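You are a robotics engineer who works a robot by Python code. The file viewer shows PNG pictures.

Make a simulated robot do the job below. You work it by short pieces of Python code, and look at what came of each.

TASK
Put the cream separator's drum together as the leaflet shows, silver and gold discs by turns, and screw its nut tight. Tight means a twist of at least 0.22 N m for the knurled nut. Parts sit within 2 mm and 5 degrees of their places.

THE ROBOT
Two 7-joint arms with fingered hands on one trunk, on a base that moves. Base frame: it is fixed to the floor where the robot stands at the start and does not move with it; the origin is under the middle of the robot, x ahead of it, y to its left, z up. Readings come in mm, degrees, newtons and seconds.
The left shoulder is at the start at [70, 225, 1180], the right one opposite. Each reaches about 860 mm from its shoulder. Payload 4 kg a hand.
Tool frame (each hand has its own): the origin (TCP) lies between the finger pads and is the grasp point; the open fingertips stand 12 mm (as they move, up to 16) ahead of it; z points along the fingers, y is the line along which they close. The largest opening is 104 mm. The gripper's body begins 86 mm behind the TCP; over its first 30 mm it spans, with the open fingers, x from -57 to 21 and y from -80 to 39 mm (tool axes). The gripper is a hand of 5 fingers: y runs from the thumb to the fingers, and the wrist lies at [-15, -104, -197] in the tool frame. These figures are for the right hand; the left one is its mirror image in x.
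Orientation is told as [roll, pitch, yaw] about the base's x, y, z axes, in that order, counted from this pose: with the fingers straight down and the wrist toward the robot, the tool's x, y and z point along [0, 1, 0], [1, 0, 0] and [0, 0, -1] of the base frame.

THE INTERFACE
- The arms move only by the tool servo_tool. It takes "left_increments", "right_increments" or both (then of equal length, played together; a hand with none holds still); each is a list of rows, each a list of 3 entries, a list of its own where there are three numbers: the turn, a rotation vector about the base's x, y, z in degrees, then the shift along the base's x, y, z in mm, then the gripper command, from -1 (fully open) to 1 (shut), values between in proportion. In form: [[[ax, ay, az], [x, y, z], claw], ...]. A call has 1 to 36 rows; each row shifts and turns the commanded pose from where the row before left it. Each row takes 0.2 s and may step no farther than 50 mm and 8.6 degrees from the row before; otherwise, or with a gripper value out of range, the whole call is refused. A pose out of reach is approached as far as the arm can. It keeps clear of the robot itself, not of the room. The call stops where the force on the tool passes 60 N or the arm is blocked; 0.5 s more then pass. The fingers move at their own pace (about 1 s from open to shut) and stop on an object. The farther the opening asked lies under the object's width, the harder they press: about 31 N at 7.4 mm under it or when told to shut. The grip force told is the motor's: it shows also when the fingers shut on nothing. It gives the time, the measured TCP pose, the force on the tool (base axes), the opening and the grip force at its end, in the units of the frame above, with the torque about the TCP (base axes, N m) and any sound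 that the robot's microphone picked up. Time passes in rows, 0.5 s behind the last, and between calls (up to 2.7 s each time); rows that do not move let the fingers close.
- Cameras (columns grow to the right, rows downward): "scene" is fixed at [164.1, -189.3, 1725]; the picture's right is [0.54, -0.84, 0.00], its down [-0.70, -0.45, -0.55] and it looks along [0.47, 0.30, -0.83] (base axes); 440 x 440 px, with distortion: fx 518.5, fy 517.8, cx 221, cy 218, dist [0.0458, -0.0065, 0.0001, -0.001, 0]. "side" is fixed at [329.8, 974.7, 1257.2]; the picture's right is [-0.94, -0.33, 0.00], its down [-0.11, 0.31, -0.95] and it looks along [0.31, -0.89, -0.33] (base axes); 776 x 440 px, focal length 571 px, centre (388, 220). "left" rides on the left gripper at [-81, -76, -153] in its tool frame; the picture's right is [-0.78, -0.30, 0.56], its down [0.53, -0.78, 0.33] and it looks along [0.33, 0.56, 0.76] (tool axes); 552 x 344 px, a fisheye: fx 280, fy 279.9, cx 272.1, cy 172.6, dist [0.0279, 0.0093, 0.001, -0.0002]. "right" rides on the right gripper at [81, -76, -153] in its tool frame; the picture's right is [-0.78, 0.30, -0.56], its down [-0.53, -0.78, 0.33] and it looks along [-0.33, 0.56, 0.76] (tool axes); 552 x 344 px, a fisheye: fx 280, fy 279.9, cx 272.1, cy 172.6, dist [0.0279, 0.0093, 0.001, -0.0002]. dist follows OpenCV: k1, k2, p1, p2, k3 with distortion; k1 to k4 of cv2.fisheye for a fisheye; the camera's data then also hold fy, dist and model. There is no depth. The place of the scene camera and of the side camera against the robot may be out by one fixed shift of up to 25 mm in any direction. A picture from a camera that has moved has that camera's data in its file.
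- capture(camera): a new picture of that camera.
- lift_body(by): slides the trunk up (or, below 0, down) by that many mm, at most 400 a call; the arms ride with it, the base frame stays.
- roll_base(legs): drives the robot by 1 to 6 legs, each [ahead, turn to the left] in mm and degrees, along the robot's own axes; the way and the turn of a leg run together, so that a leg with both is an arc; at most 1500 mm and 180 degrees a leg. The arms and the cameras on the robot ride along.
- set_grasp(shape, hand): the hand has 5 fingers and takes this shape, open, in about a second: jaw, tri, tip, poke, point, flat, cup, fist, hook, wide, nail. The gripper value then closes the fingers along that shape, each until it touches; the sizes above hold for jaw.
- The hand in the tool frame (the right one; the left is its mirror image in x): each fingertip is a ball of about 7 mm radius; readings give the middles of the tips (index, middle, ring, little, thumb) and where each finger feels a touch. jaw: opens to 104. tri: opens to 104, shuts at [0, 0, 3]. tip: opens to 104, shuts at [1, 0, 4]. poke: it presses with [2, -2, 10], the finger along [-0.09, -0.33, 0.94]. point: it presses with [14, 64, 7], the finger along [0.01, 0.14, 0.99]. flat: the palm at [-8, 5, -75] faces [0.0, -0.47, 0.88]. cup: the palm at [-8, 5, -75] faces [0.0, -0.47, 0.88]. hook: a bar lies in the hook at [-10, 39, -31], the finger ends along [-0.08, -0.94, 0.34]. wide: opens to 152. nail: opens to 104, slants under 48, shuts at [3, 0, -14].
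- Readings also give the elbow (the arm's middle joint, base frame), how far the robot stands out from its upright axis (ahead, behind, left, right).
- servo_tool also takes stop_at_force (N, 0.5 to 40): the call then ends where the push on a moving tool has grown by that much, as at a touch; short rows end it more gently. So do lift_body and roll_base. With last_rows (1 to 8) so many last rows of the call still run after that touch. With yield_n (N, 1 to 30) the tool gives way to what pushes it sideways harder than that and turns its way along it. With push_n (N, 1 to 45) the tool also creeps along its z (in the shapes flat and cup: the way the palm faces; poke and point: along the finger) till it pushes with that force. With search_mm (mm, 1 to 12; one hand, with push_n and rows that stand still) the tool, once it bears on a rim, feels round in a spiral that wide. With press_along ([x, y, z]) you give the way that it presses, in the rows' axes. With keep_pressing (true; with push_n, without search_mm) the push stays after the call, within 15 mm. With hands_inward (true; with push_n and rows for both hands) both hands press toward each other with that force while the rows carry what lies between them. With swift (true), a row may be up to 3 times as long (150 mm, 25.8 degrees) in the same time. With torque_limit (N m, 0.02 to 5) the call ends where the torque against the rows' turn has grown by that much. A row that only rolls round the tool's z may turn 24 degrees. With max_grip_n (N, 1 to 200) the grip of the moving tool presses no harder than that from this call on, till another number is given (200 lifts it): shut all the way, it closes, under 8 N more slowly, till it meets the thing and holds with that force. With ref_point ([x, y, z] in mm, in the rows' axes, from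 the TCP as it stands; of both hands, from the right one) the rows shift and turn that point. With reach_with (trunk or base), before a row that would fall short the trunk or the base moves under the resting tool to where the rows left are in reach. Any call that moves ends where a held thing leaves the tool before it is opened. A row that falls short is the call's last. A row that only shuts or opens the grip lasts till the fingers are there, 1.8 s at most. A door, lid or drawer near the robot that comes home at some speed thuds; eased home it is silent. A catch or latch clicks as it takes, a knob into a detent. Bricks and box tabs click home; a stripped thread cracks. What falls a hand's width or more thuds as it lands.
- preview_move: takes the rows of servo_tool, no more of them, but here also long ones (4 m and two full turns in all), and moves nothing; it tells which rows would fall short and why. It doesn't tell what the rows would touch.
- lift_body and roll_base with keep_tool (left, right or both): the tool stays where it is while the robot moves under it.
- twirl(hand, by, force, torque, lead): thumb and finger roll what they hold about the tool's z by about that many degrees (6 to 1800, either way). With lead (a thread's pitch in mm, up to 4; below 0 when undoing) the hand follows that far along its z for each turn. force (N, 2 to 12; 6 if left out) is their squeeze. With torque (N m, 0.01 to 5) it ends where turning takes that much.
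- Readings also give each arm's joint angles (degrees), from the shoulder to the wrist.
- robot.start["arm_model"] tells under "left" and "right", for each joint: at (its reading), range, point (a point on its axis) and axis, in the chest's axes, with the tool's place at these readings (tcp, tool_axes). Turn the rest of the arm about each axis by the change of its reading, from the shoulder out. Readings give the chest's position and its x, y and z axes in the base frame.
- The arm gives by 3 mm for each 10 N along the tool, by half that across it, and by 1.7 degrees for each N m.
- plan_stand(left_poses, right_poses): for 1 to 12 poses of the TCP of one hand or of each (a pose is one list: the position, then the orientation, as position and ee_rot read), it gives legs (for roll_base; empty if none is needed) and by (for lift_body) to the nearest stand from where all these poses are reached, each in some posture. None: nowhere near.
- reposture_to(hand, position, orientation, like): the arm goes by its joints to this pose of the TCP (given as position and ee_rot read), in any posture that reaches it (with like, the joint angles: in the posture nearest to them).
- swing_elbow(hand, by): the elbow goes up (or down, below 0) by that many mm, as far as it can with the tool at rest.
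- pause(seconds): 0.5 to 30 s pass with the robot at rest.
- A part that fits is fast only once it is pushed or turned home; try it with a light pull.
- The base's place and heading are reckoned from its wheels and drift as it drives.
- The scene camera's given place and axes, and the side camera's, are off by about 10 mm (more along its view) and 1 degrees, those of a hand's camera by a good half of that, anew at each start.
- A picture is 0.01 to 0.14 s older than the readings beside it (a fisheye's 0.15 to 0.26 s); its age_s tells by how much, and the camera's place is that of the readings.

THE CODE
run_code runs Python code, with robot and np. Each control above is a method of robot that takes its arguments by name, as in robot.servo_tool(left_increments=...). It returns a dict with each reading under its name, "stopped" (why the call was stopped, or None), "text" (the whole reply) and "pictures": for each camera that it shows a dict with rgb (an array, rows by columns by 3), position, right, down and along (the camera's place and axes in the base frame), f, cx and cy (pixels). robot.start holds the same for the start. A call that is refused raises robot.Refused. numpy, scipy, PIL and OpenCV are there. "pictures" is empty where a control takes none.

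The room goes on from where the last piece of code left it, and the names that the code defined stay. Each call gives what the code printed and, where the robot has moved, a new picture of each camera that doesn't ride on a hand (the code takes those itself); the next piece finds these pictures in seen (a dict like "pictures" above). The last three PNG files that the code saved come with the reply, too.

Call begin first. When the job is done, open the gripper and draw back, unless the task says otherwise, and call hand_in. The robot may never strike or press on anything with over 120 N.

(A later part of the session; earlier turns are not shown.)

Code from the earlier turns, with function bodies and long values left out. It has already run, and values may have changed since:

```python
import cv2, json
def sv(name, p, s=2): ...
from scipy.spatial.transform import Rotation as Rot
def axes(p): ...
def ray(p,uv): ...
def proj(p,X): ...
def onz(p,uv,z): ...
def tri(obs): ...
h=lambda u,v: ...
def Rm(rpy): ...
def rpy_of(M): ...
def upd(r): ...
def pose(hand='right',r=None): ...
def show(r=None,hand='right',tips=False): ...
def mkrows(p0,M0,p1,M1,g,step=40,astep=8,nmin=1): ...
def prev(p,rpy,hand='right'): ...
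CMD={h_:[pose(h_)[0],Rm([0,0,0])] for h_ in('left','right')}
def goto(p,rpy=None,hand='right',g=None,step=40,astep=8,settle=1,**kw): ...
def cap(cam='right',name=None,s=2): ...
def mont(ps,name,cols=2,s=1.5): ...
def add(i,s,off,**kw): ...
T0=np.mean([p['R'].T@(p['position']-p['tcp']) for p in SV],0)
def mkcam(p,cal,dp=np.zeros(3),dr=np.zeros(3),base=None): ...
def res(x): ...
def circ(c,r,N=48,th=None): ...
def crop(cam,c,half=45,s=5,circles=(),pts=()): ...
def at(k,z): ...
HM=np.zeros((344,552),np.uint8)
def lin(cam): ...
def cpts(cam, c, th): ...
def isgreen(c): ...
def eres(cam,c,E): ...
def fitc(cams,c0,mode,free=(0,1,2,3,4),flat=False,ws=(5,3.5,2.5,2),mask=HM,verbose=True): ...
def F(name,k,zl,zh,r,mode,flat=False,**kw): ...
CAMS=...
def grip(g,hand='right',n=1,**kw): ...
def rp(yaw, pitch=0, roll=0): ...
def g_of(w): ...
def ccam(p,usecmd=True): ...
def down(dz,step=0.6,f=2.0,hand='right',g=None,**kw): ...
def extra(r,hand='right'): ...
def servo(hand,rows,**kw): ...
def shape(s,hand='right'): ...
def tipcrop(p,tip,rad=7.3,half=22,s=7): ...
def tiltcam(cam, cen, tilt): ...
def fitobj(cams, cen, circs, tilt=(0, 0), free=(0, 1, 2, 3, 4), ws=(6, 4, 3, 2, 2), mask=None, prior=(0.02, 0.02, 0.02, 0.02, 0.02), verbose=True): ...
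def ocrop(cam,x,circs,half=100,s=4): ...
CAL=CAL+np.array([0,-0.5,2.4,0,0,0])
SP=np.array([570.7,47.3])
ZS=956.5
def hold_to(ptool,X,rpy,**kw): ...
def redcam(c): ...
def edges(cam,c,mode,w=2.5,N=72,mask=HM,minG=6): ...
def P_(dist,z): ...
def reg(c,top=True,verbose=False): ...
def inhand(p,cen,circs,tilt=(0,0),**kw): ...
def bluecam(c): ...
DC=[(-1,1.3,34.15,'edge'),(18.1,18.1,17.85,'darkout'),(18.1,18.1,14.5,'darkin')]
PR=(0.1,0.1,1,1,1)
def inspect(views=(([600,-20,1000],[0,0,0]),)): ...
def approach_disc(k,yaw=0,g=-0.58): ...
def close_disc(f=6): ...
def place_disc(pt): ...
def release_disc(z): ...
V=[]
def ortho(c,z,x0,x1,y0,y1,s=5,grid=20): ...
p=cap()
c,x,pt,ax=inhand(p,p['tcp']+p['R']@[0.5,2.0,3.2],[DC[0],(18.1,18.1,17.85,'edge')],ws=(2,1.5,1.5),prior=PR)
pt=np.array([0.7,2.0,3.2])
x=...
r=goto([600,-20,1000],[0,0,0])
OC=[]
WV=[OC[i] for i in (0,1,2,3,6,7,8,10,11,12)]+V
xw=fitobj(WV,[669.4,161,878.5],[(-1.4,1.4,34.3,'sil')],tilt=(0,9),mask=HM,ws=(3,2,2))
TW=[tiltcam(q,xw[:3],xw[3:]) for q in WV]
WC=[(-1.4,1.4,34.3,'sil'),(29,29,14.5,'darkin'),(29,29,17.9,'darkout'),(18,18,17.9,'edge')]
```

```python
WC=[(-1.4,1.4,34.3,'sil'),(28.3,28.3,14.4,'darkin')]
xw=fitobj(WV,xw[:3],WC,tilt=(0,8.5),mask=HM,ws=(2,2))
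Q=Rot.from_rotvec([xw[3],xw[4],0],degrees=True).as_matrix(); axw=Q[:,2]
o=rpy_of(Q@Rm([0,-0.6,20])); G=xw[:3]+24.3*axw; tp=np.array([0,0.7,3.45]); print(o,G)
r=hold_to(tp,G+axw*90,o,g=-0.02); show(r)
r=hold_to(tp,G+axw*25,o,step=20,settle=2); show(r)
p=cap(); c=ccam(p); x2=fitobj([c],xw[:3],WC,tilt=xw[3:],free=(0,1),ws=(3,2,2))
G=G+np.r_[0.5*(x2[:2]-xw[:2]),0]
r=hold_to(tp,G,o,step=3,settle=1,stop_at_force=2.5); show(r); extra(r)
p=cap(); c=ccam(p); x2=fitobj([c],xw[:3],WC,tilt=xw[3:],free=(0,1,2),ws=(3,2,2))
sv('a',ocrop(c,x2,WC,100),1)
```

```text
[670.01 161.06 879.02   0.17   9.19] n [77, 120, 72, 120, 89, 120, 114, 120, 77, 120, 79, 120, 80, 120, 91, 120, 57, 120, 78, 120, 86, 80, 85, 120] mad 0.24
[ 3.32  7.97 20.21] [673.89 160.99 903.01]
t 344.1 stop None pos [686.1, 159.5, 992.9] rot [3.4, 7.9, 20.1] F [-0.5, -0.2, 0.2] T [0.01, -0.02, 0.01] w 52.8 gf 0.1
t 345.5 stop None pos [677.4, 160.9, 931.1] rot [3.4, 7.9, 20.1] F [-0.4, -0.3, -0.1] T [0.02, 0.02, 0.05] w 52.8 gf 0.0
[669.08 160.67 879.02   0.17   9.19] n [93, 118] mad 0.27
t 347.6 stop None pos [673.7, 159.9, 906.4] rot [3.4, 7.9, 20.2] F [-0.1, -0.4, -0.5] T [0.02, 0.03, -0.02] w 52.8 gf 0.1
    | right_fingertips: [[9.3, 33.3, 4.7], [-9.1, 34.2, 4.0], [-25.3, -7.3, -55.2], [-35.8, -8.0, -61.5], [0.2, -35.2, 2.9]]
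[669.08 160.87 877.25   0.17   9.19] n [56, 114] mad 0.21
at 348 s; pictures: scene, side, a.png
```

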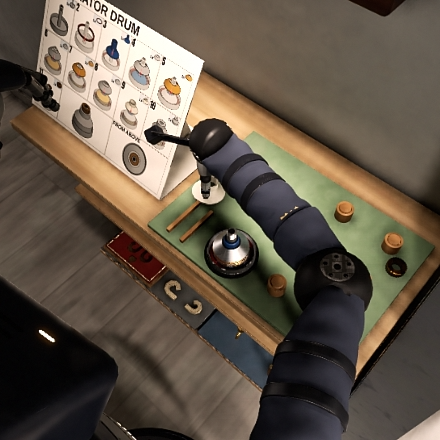

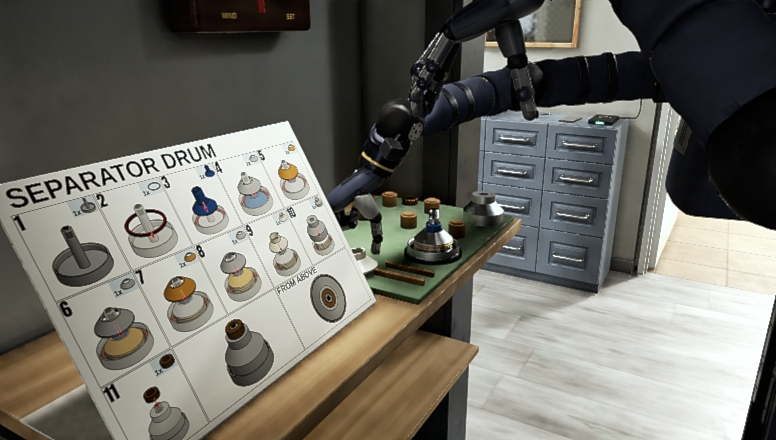

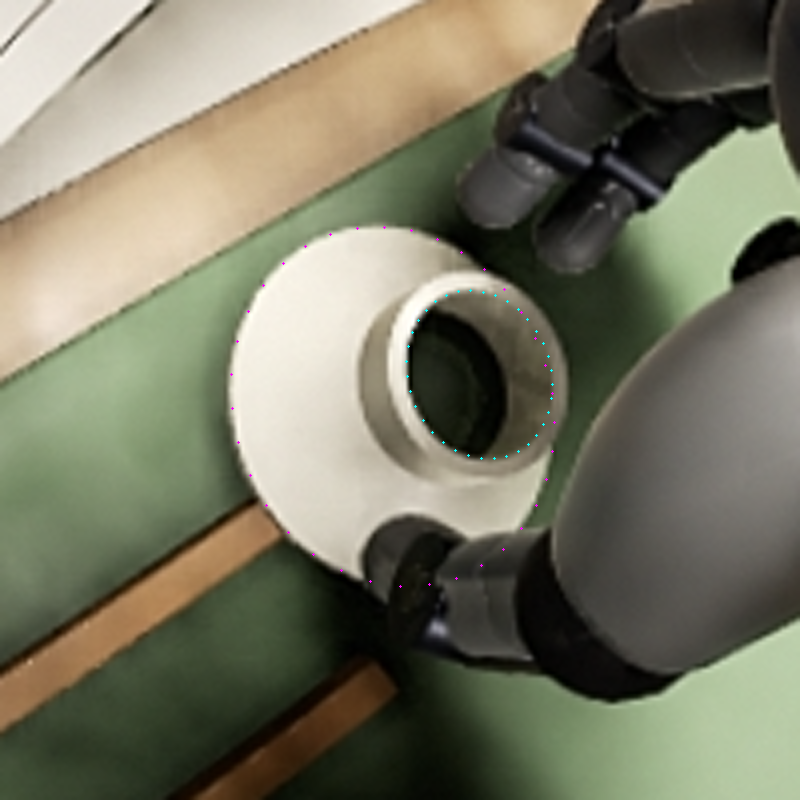

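```python
r=hold_to(tp,G-axw*1.0,o,step=1,settle=0)
r=grip(1,n=3,max_grip_n=6); show(r); extra(r)
r=goto(CMD['right'][0]+[0,0,15],step=3,settle=2); show(r); extra(r)
p=cap(); c,x,pt,ax=inhand(p,x2[:3]+[0,0,15],WC,tilt=xw[3:],ws=(4,3,2,2),prior=(0.1,0.1,0.3,0.1,0.1))
sv('a',ocrop(c,x,WC,100),1)
```

```text
t 350.0 stop None pos [673.6, 161.5, 905.9] rot [3.4, 7.9, 20.1] F [0.6, -0.5, -0.2] T [0.02, 0.01, 0.02] w 30.0 gf 4.4
    | right_mean force: [-0.08, -0.12, -0.05]
    | right_fingertips: [[8.6, 19.8, 3.9], [-7.7, 20.9, 3.6], [-24.8, -6.8, -59.9], [-36.3, -8.4, -65.5], [0.0, -24.9, 3.4]]
    | right_touch: [[6.0, 14.9, 4.6], [-6.1, 16.4, 4.3], -, -, [-0.3, -18.5, 1.9]]
t 351.6 stop None pos [673.8, 159.9, 921.8] rot [3.4, 7.9, 20.1] F [0.5, 0.6, -0.4] T [-0.03, 0.0, -0.01] w 30.1 gf 4.3
    | right_mean force: [0.09, -0.41, -0.22]
    | right_fingertips: [[7.9, 19.8, 4.1], [-7.7, 20.9, 3.6], [-24.3, -6.6, -62.8], [-35.7, -7.0, -68.2], [0.0, -24.7, 2.3]]
    | right_touch: [[6.2, 15.7, 3.6], [-6.5, 16.2, 3.7], -, -, [0.2, -18.0, 2.6]]
[669.95 160.02 893.33   1.16   8.69] n [53, 88] mad 0.22
  in tool [-0.63  0.5  28.05] axis [-0.7  -0.15]
at 352 s; pictures: scene, side, a.png
```

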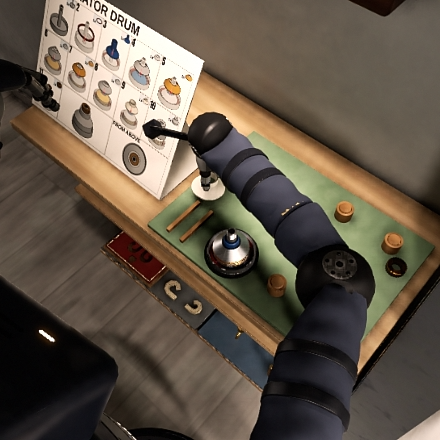

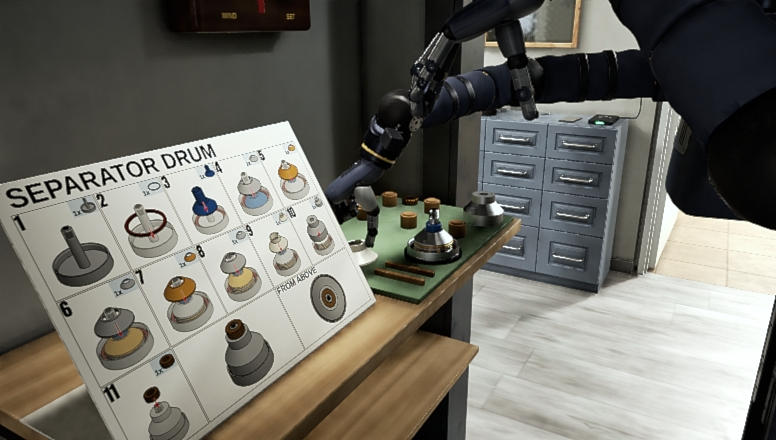

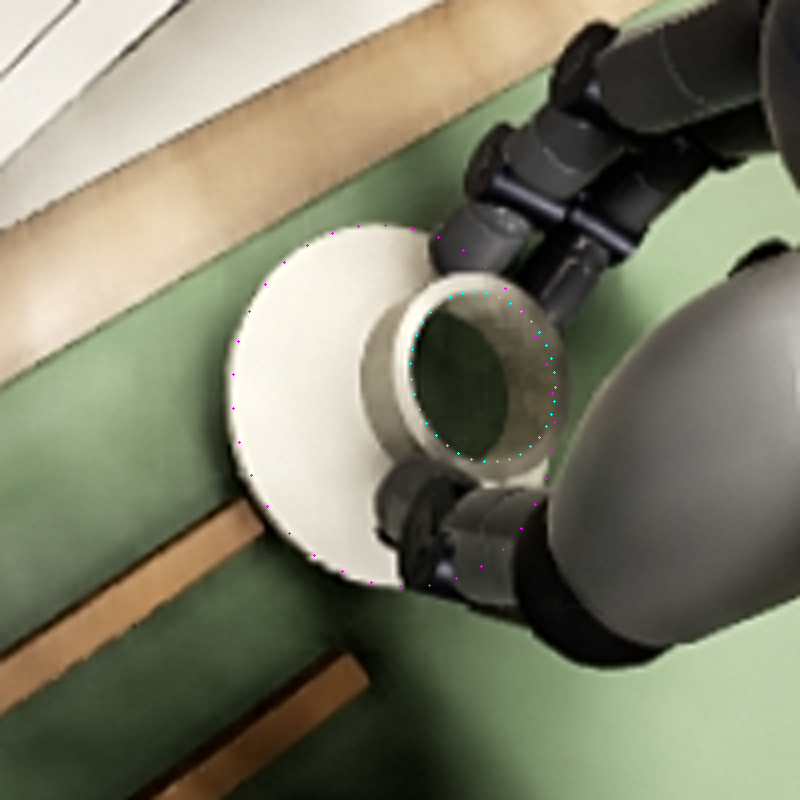

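```python
pt=np.array([-0.4,0.3,28.0]); o=[-0.4,0,0]; AX=np.array([571.0,47.6])
r=goto(CMD['right'][0]+[-10,-15,95],step=15); show(r)
r=hold_to(pt,[*AX,980],o,step=20,astep=4); show(r)
r=hold_to(pt,[*AX,950],o,step=8,stop_at_force=2.5)
if not r['stopped']: r=hold_to(pt,[*AX,925],o,step=3,stop_at_force=2.5,settle=1)
show(r)
p=cap(); c=ccam(p); q=reg(c,top=True,verbose=True); a1=crop(c,[*SP,935],100,4)
x=fitobj([q],[*AX,925],[(-1.4,1.4,34.3,'darkout'),(28.3,28.3,17.9,'edge')],ws=(3,2,2),prior=PR)
cur=c['position']+p['R']@(pt-T0-CAL[:3]); e=SP+q['shift']+[0.4,0.4]-cur[:2]; print('shift',q['shift'],'err',e)
mont([a1,ocrop(q,x,WC,100)],'a',2,1)
```

```text
t 353.4 stop None pos [663.5, 145.6, 1016.5] rot [3.4, 7.9, 20.1] F [0.4, -0.2, 0.2] T [0.0, -0.03, -0.03] w 30.1 gf 4.3
t 355.5 stop None pos [570.5, 49.5, 1009.0] rot [-0.2, 0.0, -0.2] F [-0.2, 0.1, -0.7] T [0.02, 0.02, 0.0] w 29.1 gf 6.4
t 359.4 stop None pos [571.4, 47.7, 954.1] rot [-0.2, 0.1, -0.1] F [0.5, 1.1, -0.6] T [0.02, 0.0, 0.01] w 29.8 gf 6.0
[570.89  46.1    0.     0.     0.  ] n [74, 120] mad 0.13
[571.39  47.99 924.76   0.96   1.07] n [71, 114] mad 0.2
shift [ 0.19 -1.2 ] err [ 0.15 -1.11]
at 359 s; pictures: scene, side, a.png
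```

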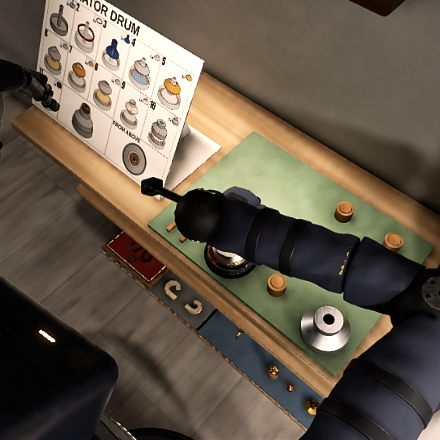

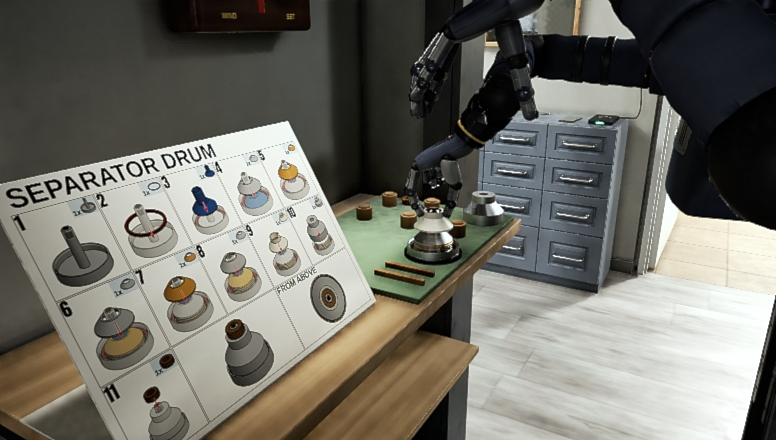

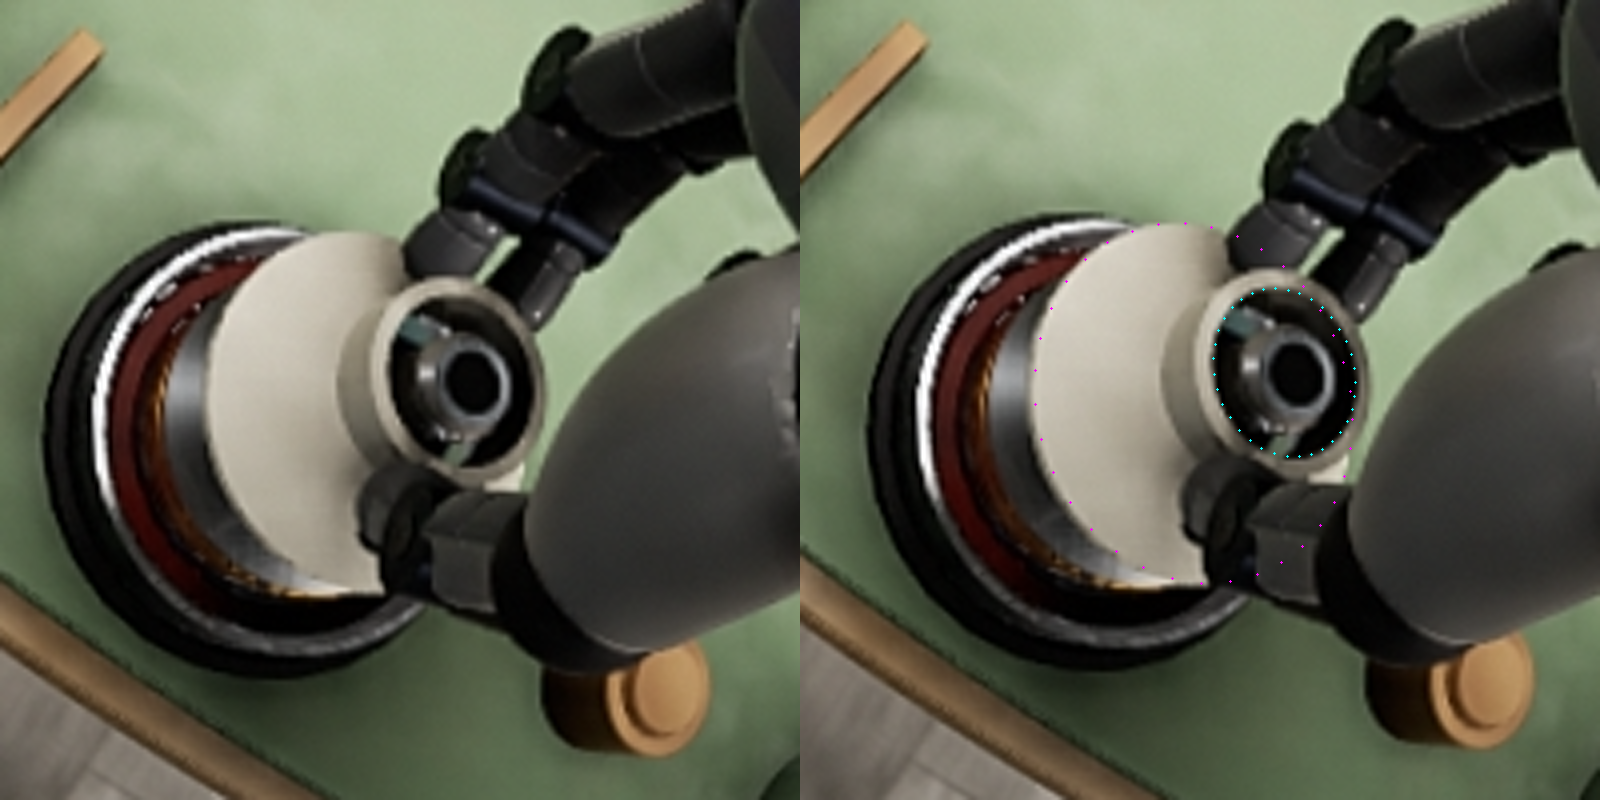

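```python
r=goto(CMD['right'][0]+[-0.2,-0.7,0],step=1,settle=0)
r=down(24,0.7,2.5); show(r); extra(r); print(CMD['right'][0])
p=cap(); c=ccam(p); a1=crop(c,[*SP,920],100,4)
if 931<r['right_position'][2]<937:
    r=grip(-0.1,n=3); show(r)
    r=goto([*CMD['right'][0][:2],992],step=20)
    VR=inspect((([600,-20,1000],[0,0,0]),([575,-40,1000],[0,-25,0])))
    x=fitobj(VR,[*SP,906.3],[(0,1.4,34.3,'darkout'),(28.3,28.3,14.4,'darkin')],ws=(3,2,2),mask=HM)
    s_=cap('side')
    mont([ocrop(q,x,WC,65,4) for q in VR]+[cv2.resize(s_['rgb'][195:275,393:473],(520,520),interpolation=cv2.INTER_CUBIC)],'b',3,1)
sv('a',a1,1)
```

```text
t 366.6 stop stopped in row 32 (right hand): the force on the tool changed by as much as was asked; the commanded pose now lies on the row's line, as far along as the tool got pos [571.0, 48.9, 933.7] rot [-0.2, 0.1, -0.1] F [0.9, 0.3, 0.9] T [0.0, -0.01, -0.04] w 30.1 gf 6.1
    | right_fingertips: [[8.6, 19.8, 4.3], [-9.3, 19.7, 4.0], [-25.3, -3.7, -65.5], [-36.6, -6.3, -70.1], [0.0, -24.2, 3.0]]
    | right_touch: [[6.6, 14.8, 4.8], [-6.9, 15.3, 4.0], -, -, [0.2, -19.7, 3.4]]
    | stopped in row 32 (right hand): the force on the tool changed by as much as was asked; the commanded pose now lies on the row's line, as far along as the tool got
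[570.07  47.61 933.2 ]
t 368.4 stop None pos [570.6, 48.8, 932.7] rot [-0.2, 0.1, -0.1] F [0.5, 0.2, 0.0] T [-0.04, 0.01, 0.0] w 56.4 gf 0.0
[570.07  47.7  905.53   0.12   0.3 ] n [118, 120, 107, 103] mad 0.17
at 372 s; pictures: scene, side, b.png, a.png
```

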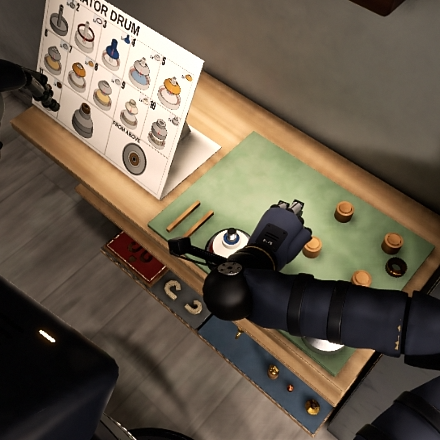

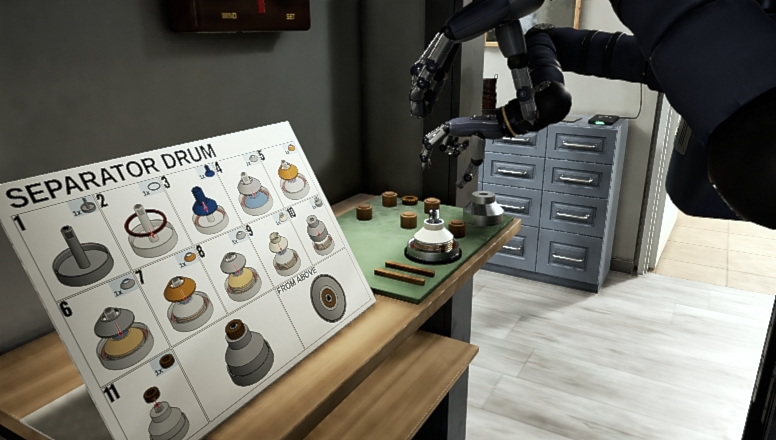

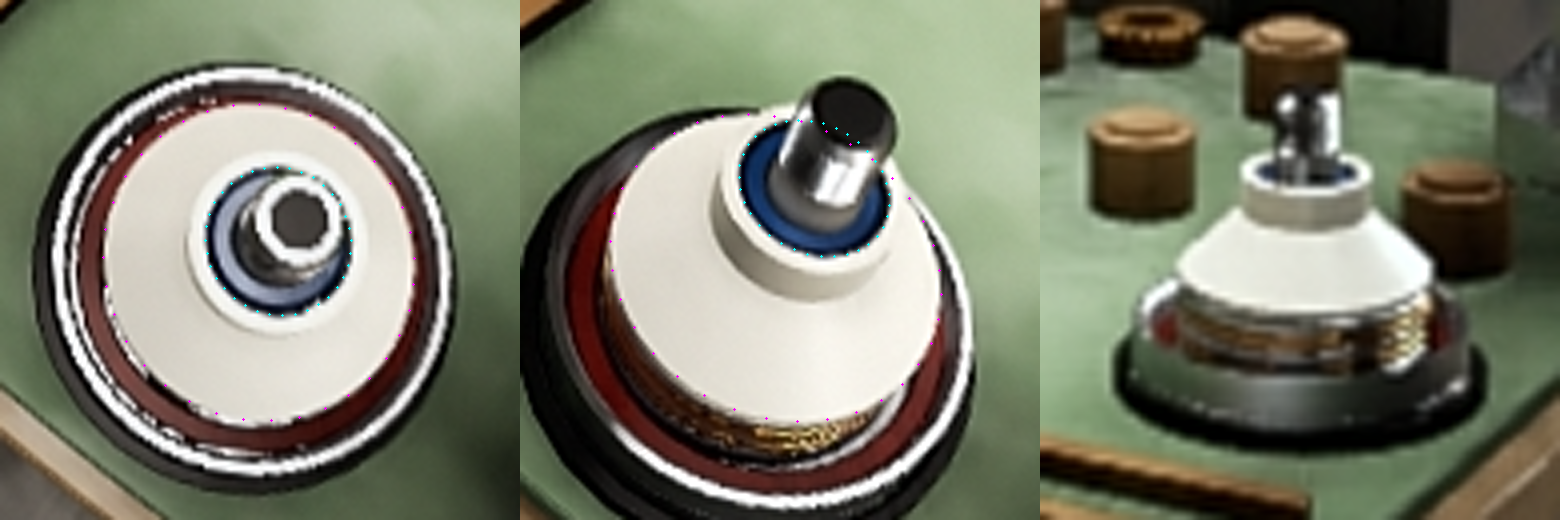

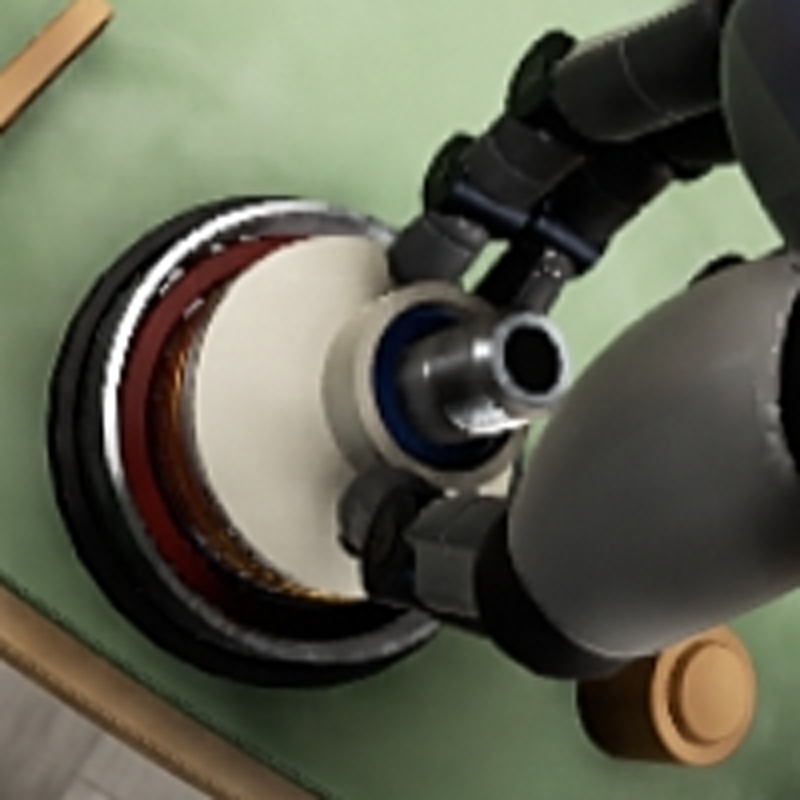

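```python
HV=[]
for P,o_ in [([560,-190,1000],[0,0,0]),([540,-150,985],[0,0,0]),([550,-190,990],[0,-20,0])]:
    r=goto(P,o_,g=-0.4,settle=2); HV.append(ccam(cap())); print(r['right_elbow'],r['stopped'])
HD=np.array([521.2,-169.2])
hv=HV+[OC[5],OC[0]]
fitc(hv,[*HD,926.5,926.5,9.5],'darkin',flat=True,ws=(3,2,2))
fitc(hv,[*HD,926.5,926.5,22.5],'edge',flat=True,ws=(3,2,2))
fitc(hv,[*HD,872,894.5,41.9],'sil',ws=(3,2,2))
mont([crop(c,[*HD,905],70,4,[((*HD,926.5),9.5),((*HD,926.5),22.5),((*HD,914),22.5),((*HD,894.5),41.9),((*HD,872),41.9)]) for c in HV],'a',3,1)
```

```text
[331.4, -489.2, 1229.5] None
[363.7, -464.7, 1225.2] None
[317.7, -504.7, 1203.7] None
[ 521.38 -167.36  932.85  932.85    9.24] n 320 views 5 mad 0.4
[ 521.52 -167.26  932.74  932.74   23.44] n 283 views 5 mad 0.43
[ 521.2  -167.74  896.96  898.96   41.25] n 197 views 5 mad 0.33
at 376 s; pictures: scene, side, a.png
```

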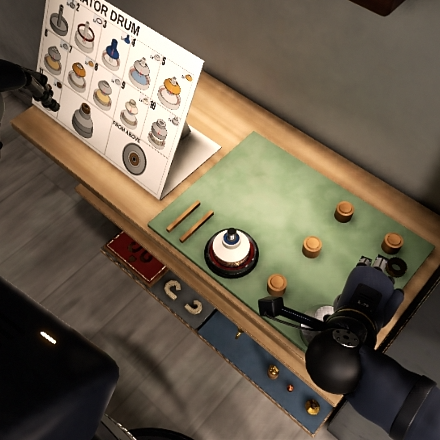

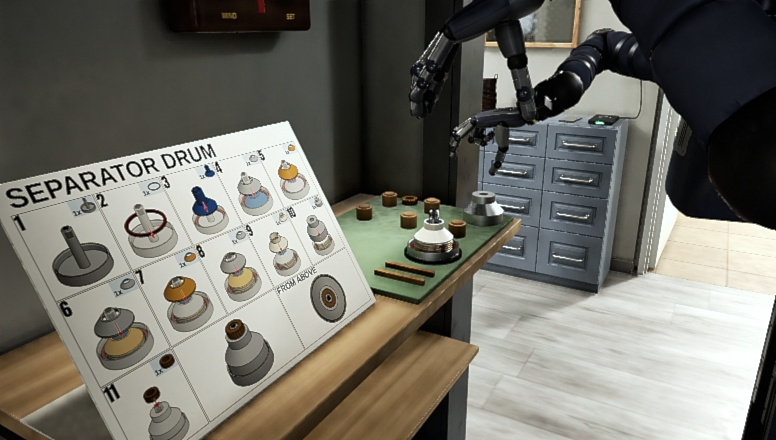

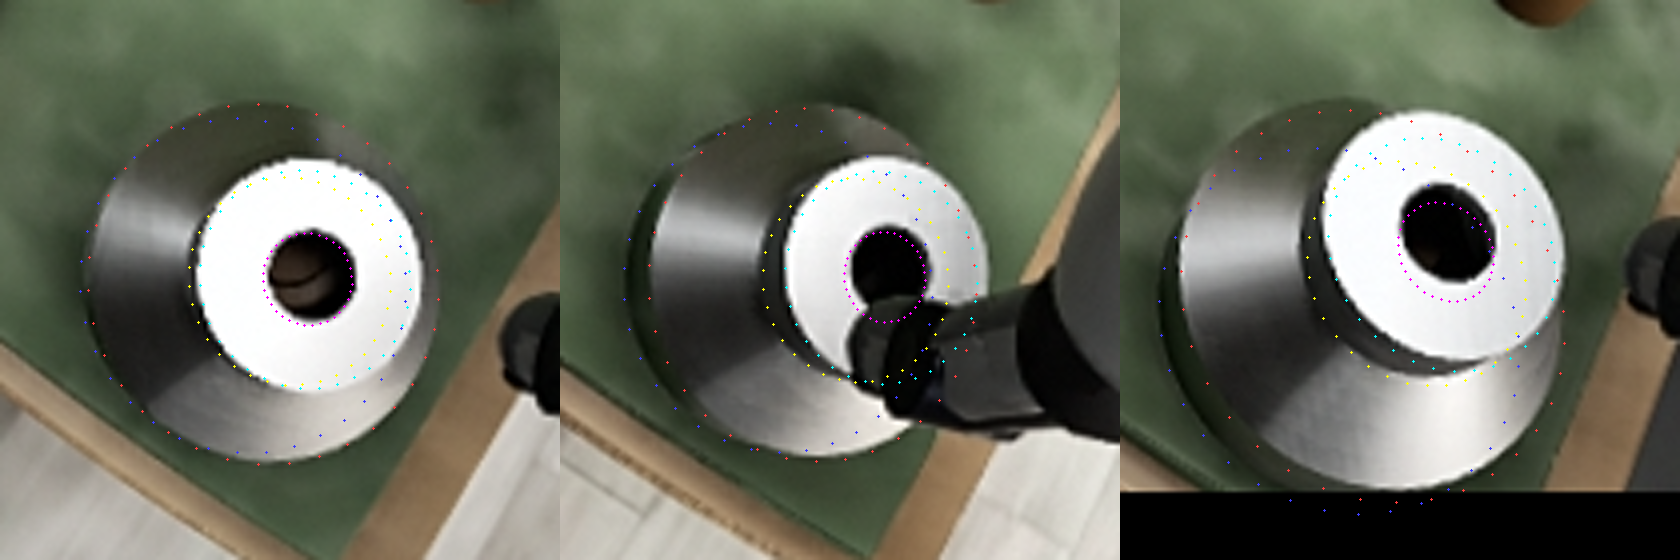

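```python
HD=np.array([521.3,-167.5])
HC=[(26,26,41.5,'edge'),(60,60,23.45,'darkout'),(60,60,9.3,'darkin')]
o=[0,-0.6,0]; tp=np.array([0,0.7,3.45])
a0=(255*(crop(HV[0],[*HD,932],20,14)/255.)**0.6).astype(np.uint8)
r=hold_to(tp,[*HD,985],o,g=-0.25); r=hold_to(tp,[*HD,950],o,step=20,settle=2)
p=cap(); c=ccam(p); x=fitobj([c],[*HD,872],HC,free=(0,1,2),ws=(4,2,2))
r=hold_to(tp,[*(HD+x[:2])/2,926],o,step=3,settle=1,stop_at_force=2.5); show(r); extra(r)
p=cap(); c=ccam(p); x=fitobj([c],[*HD,872],HC,free=(0,1,2),ws=(4,2,2))
sv('a',ocrop(c,x,HC+[(46,46,23.45,''),(0,0,41.5,'')],110),1); sv('b',a0,1)
s_=cap('side'); sv('c',s_['rgb'][150:250,430:540],7)
```

```text
[ 522.6  -167.9   870.12    0.      0.  ] n [76, 115, 120] mad 0.13
t 380.5 stop None pos [522.0, -165.9, 930.0] rot [-0.2, -0.7, 0.1] F [0.3, -0.4, -0.2] T [0.0, 0.02, -0.01] w 63.6 gf 0.1
    | right_fingertips: [[8.9, 39.1, 3.9], [-9.3, 40.0, 3.6], [-25.2, -7.0, -54.8], [-35.3, -8.1, -60.9], [0.0, -39.9, 3.7]]
[ 522.01 -166.56  869.04    0.      0.  ] n [74, 111, 120] mad 0.17
at 381 s; pictures: scene, side, a.png, b.png, c.png
```

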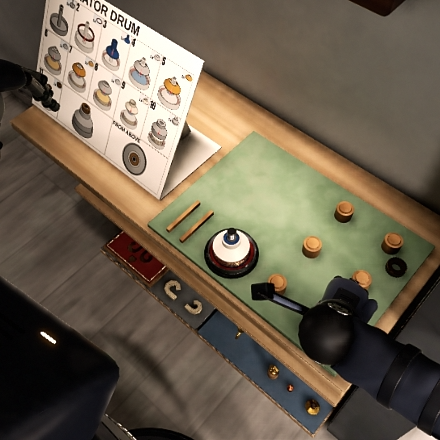

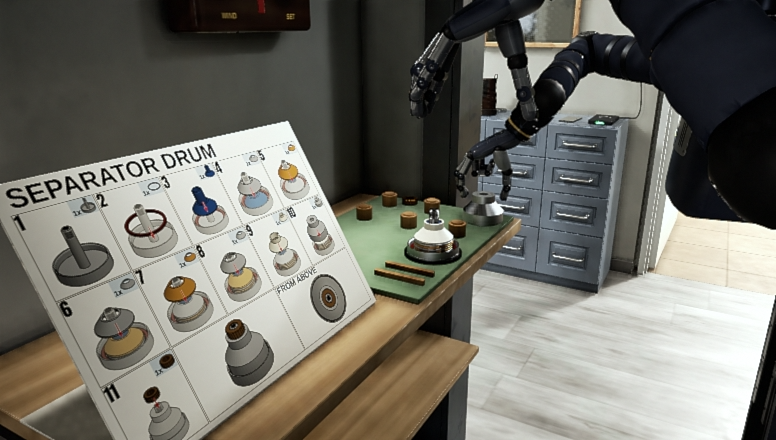

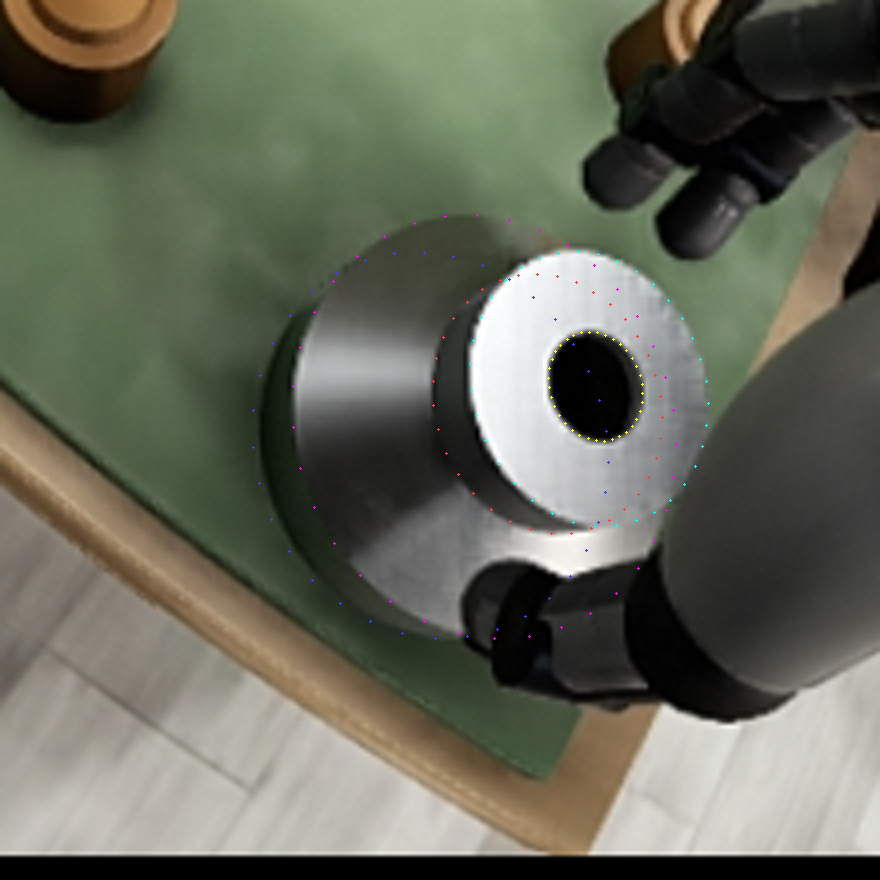

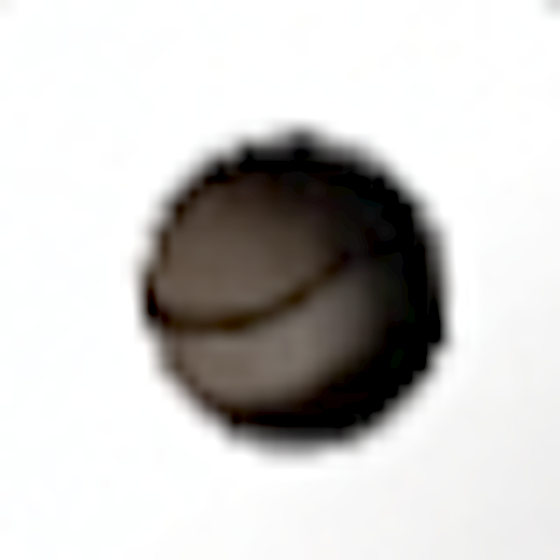

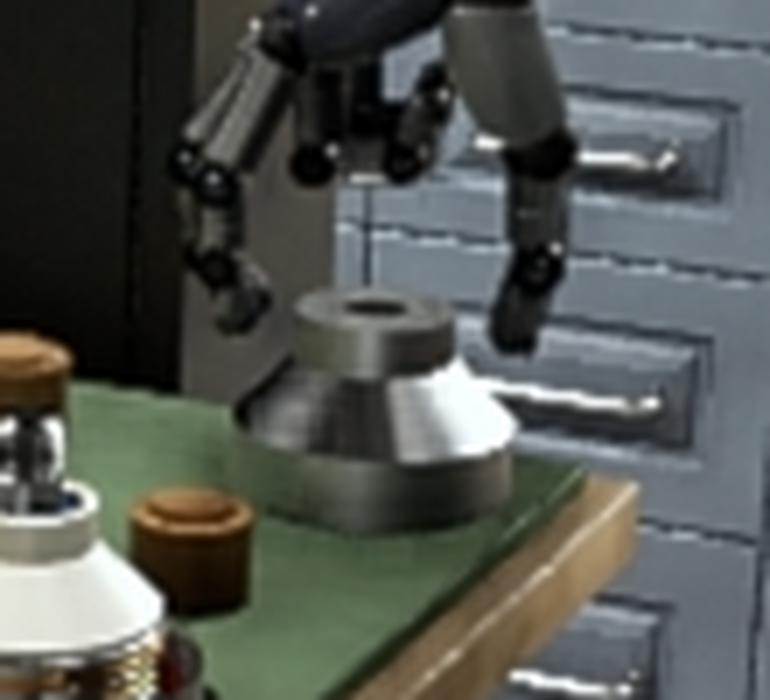

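```python
HC=[(23.8,23.8,41.5,'edge'),(57.8,57.8,23.45,'darkout'),(57.8,57.8,9.3,'darkin')]
r=hold_to(tp,[521.9,-167.0,923.5],o,step=1,settle=1,stop_at_force=2.5)
r=grip(0,n=2); r=grip(1,n=3,max_grip_n=12); show(r); extra(r)
r=goto(CMD['right'][0]+[0,0,8],step=2,settle=3); show(r); extra(r)
p=cap(); c,x,pt,ax=inhand(p,[521.9,-167,880],HC,ws=(4,3,2,2),prior=(0.1,0.1,0.3,0.1,0.1))
if not r['stopped']:
    r=goto(CMD['right'][0]+[0,0,50],step=4,settle=2,stop_at_force=4); show(r); extra(r)
    p=cap(); c,x,pt,ax=inhand(p,x[:3]+[0,0,50],HC,tilt=x[3:],ws=(4,3,2,2),prior=(0.1,0.1,0.3,0.1,0.1))
sv('a',ocrop(c,x,HC+[(0,0,41.5,'')],120),1)
s_=cap('side'); sv('c',s_['rgb'][140:250,430:540],7)
```

```text
t 384.4 stop None pos [521.0, -167.0, 926.6] rot [-0.2, -0.8, 0.1] F [0.6, -0.4, 0.5] T [0.0, -0.03, 0.04] w 39.2 gf 11.9
    | right_mean force: [0.29, -0.24, 0.32]
    | right_fingertips: [[8.5, 26.8, 4.3], [-9.1, 26.9, 4.1], [-25.2, -6.4, -64.0], [-35.8, -8.7, -69.5], [-0.4, -28.5, 2.8]]
    | right_touch: [[6.4, 21.5, 3.5], [-7.9, 22.8, 4.2], -, -, [0.3, -22.5, 2.9]]
t 385.9 stop None pos [521.9, -167.1, 935.1] rot [-0.2, -0.7, 0.1] F [0.6, 0.3, -2.1] T [-0.03, -0.03, 0.0] w 39.3 gf 11.9
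    | right_mean force: [0.03, 0.23, -1.55]
    | right_fingertips: [[8.5, 26.8, 4.3], [-9.1, 26.9, 4.1], [-25.0, -5.3, -64.4], [-36.9, -4.8, -69.8], [-0.4, -28.5, 2.8]]
    | right_touch: [[7.3, 22.9, 3.8], [-8.2, 23.0, 3.8], -, -, [0.3, -22.1, 2.7]]
[ 522.43 -168.22  881.17   -1.29    0.36] n [75, 94, 120] mad 0.16
  in tool [-1.03  0.3  53.82] axis [1.15 1.04]
t 389.1 stop None pos [520.9, -166.6, 984.8] rot [-0.2, -0.7, 0.1] F [0.3, -0.6, -0.2] T [0.05, -0.01, 0.0] w 38.3 gf 12.0
    | right_mean force: [0.31, -0.03, -1.66]
    | right_fingertips: [[8.5, 26.8, 4.3], [-9.1, 26.9, 4.1], [-25.2, -4.3, -66.6], [-36.9, -4.8, -69.8], [-0.4, -28.5, 2.8]]
    | right_touch: [[7.7, 21.8, 4.1], [-7.6, 23.0, 4.1], -, -, [-0.3, -23.0, 2.9]]
[ 522.53 -167.52  931.05   -0.69   -0.74] n [73, 87, 120] mad 0.17
  in tool [-0.57  0.83 53.82] axis [ 0.54 -0.06]
at 389 s; pictures: scene, side, a.png, c.png
```

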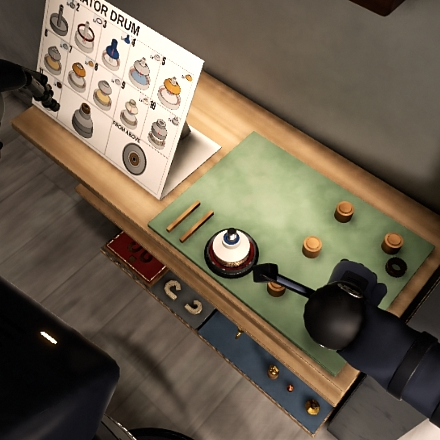

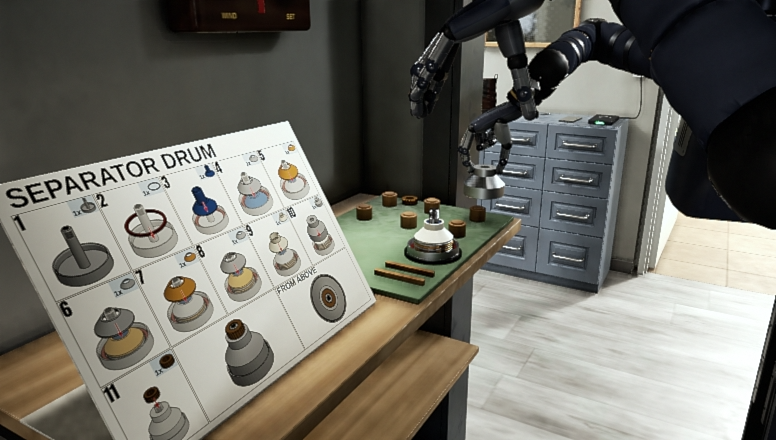

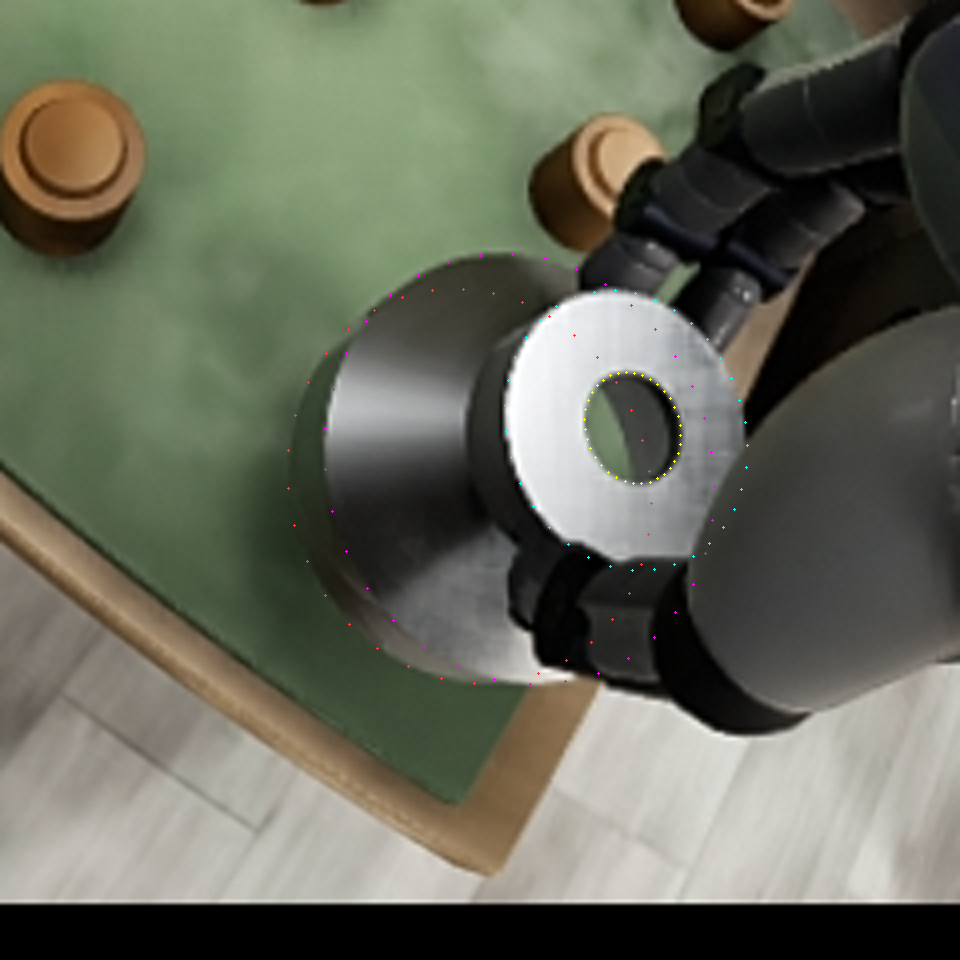

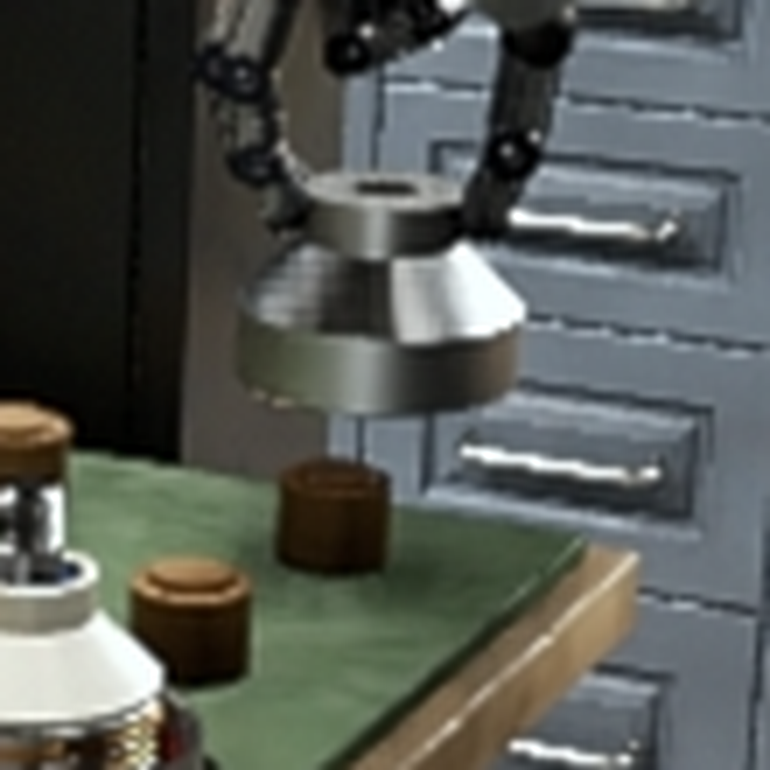

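```python
pt=np.array([-0.7,0.6,53.8]); o=[0.7,-0.5,0]; AX=np.array([571.0,47.2])
r=goto([*CMD['right'][0][:2],1030],step=15)
r=hold_to(pt,[*AX,976],o,step=20,astep=4); show(r)
r=hold_to(pt,[*AX,940],o,step=8,stop_at_force=3); show(r)
if not r['stopped']: r=hold_to(pt,[*AX,910],o,step=3,stop_at_force=3,settle=2)
show(r); extra(r)
p=cap(); c=ccam(p); q=reg(c,top=False,verbose=True)
x=fitobj([q],[*AX,910],HC,ws=(3,2,2),prior=(0.1,0.1,0.5,0.3,0.3)); top=x[:3]+Rot.from_rotvec([x[3],x[4],0],degrees=True).apply([0,0,57.8]); print('bottom',x[:2]-SP,'top',top[:2]-SP)
sv('a',crop(q,[*SP,935],110,4,[(top,9.3),(top,23.45),((*SP,ZS),5.3),((*SP,877),52.1),(x[:3],41.5)]),1)
s_=cap('side'); sv('c',s_['rgb'][165:275,380:490],7)
```

```text
t 393.3 stop None pos [571.1, 47.6, 1028.6] rot [0.8, -0.6, 0.1] F [-0.2, -0.6, -1.2] T [-0.02, -0.02, 0.0] w 38.3 gf 12.1
t 395.2 stop None pos [569.5, 49.1, 992.4] rot [0.7, -0.7, 0.1] F [-0.3, -0.9, -0.8] T [0.01, 0.03, 0.01] w 38.3 gf 11.7
t 397.7 stop None pos [570.2, 47.5, 962.4] rot [0.7, -0.7, 0.1] F [-0.3, 0.4, -1.9] T [0.02, -0.01, 0.01] w 38.3 gf 12.4
    | right_mean force: [-0.33, -0.02, -1.62]
    | right_fingertips: [[8.5, 26.8, 4.3], [-9.1, 26.9, 4.1], [-25.2, -4.3, -66.6], [-36.9, -4.8, -69.8], [-0.4, -28.5, 2.8]]
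    | right_touch: [[7.3, 22.3, 4.0], [-7.3, 23.3, 3.7], -, -, [-0.4, -23.0, 3.1]]
[571.72  46.36   0.     0.     0.  ] n [57] mad 0.1
[570.64  48.58 908.94   0.75  -0.57] n [74, 26, 80] mad 0.25
bottom [-0.06  1.28] top [-0.63  0.53]
at 398 s; pictures: scene, side, a.png, c.png
```

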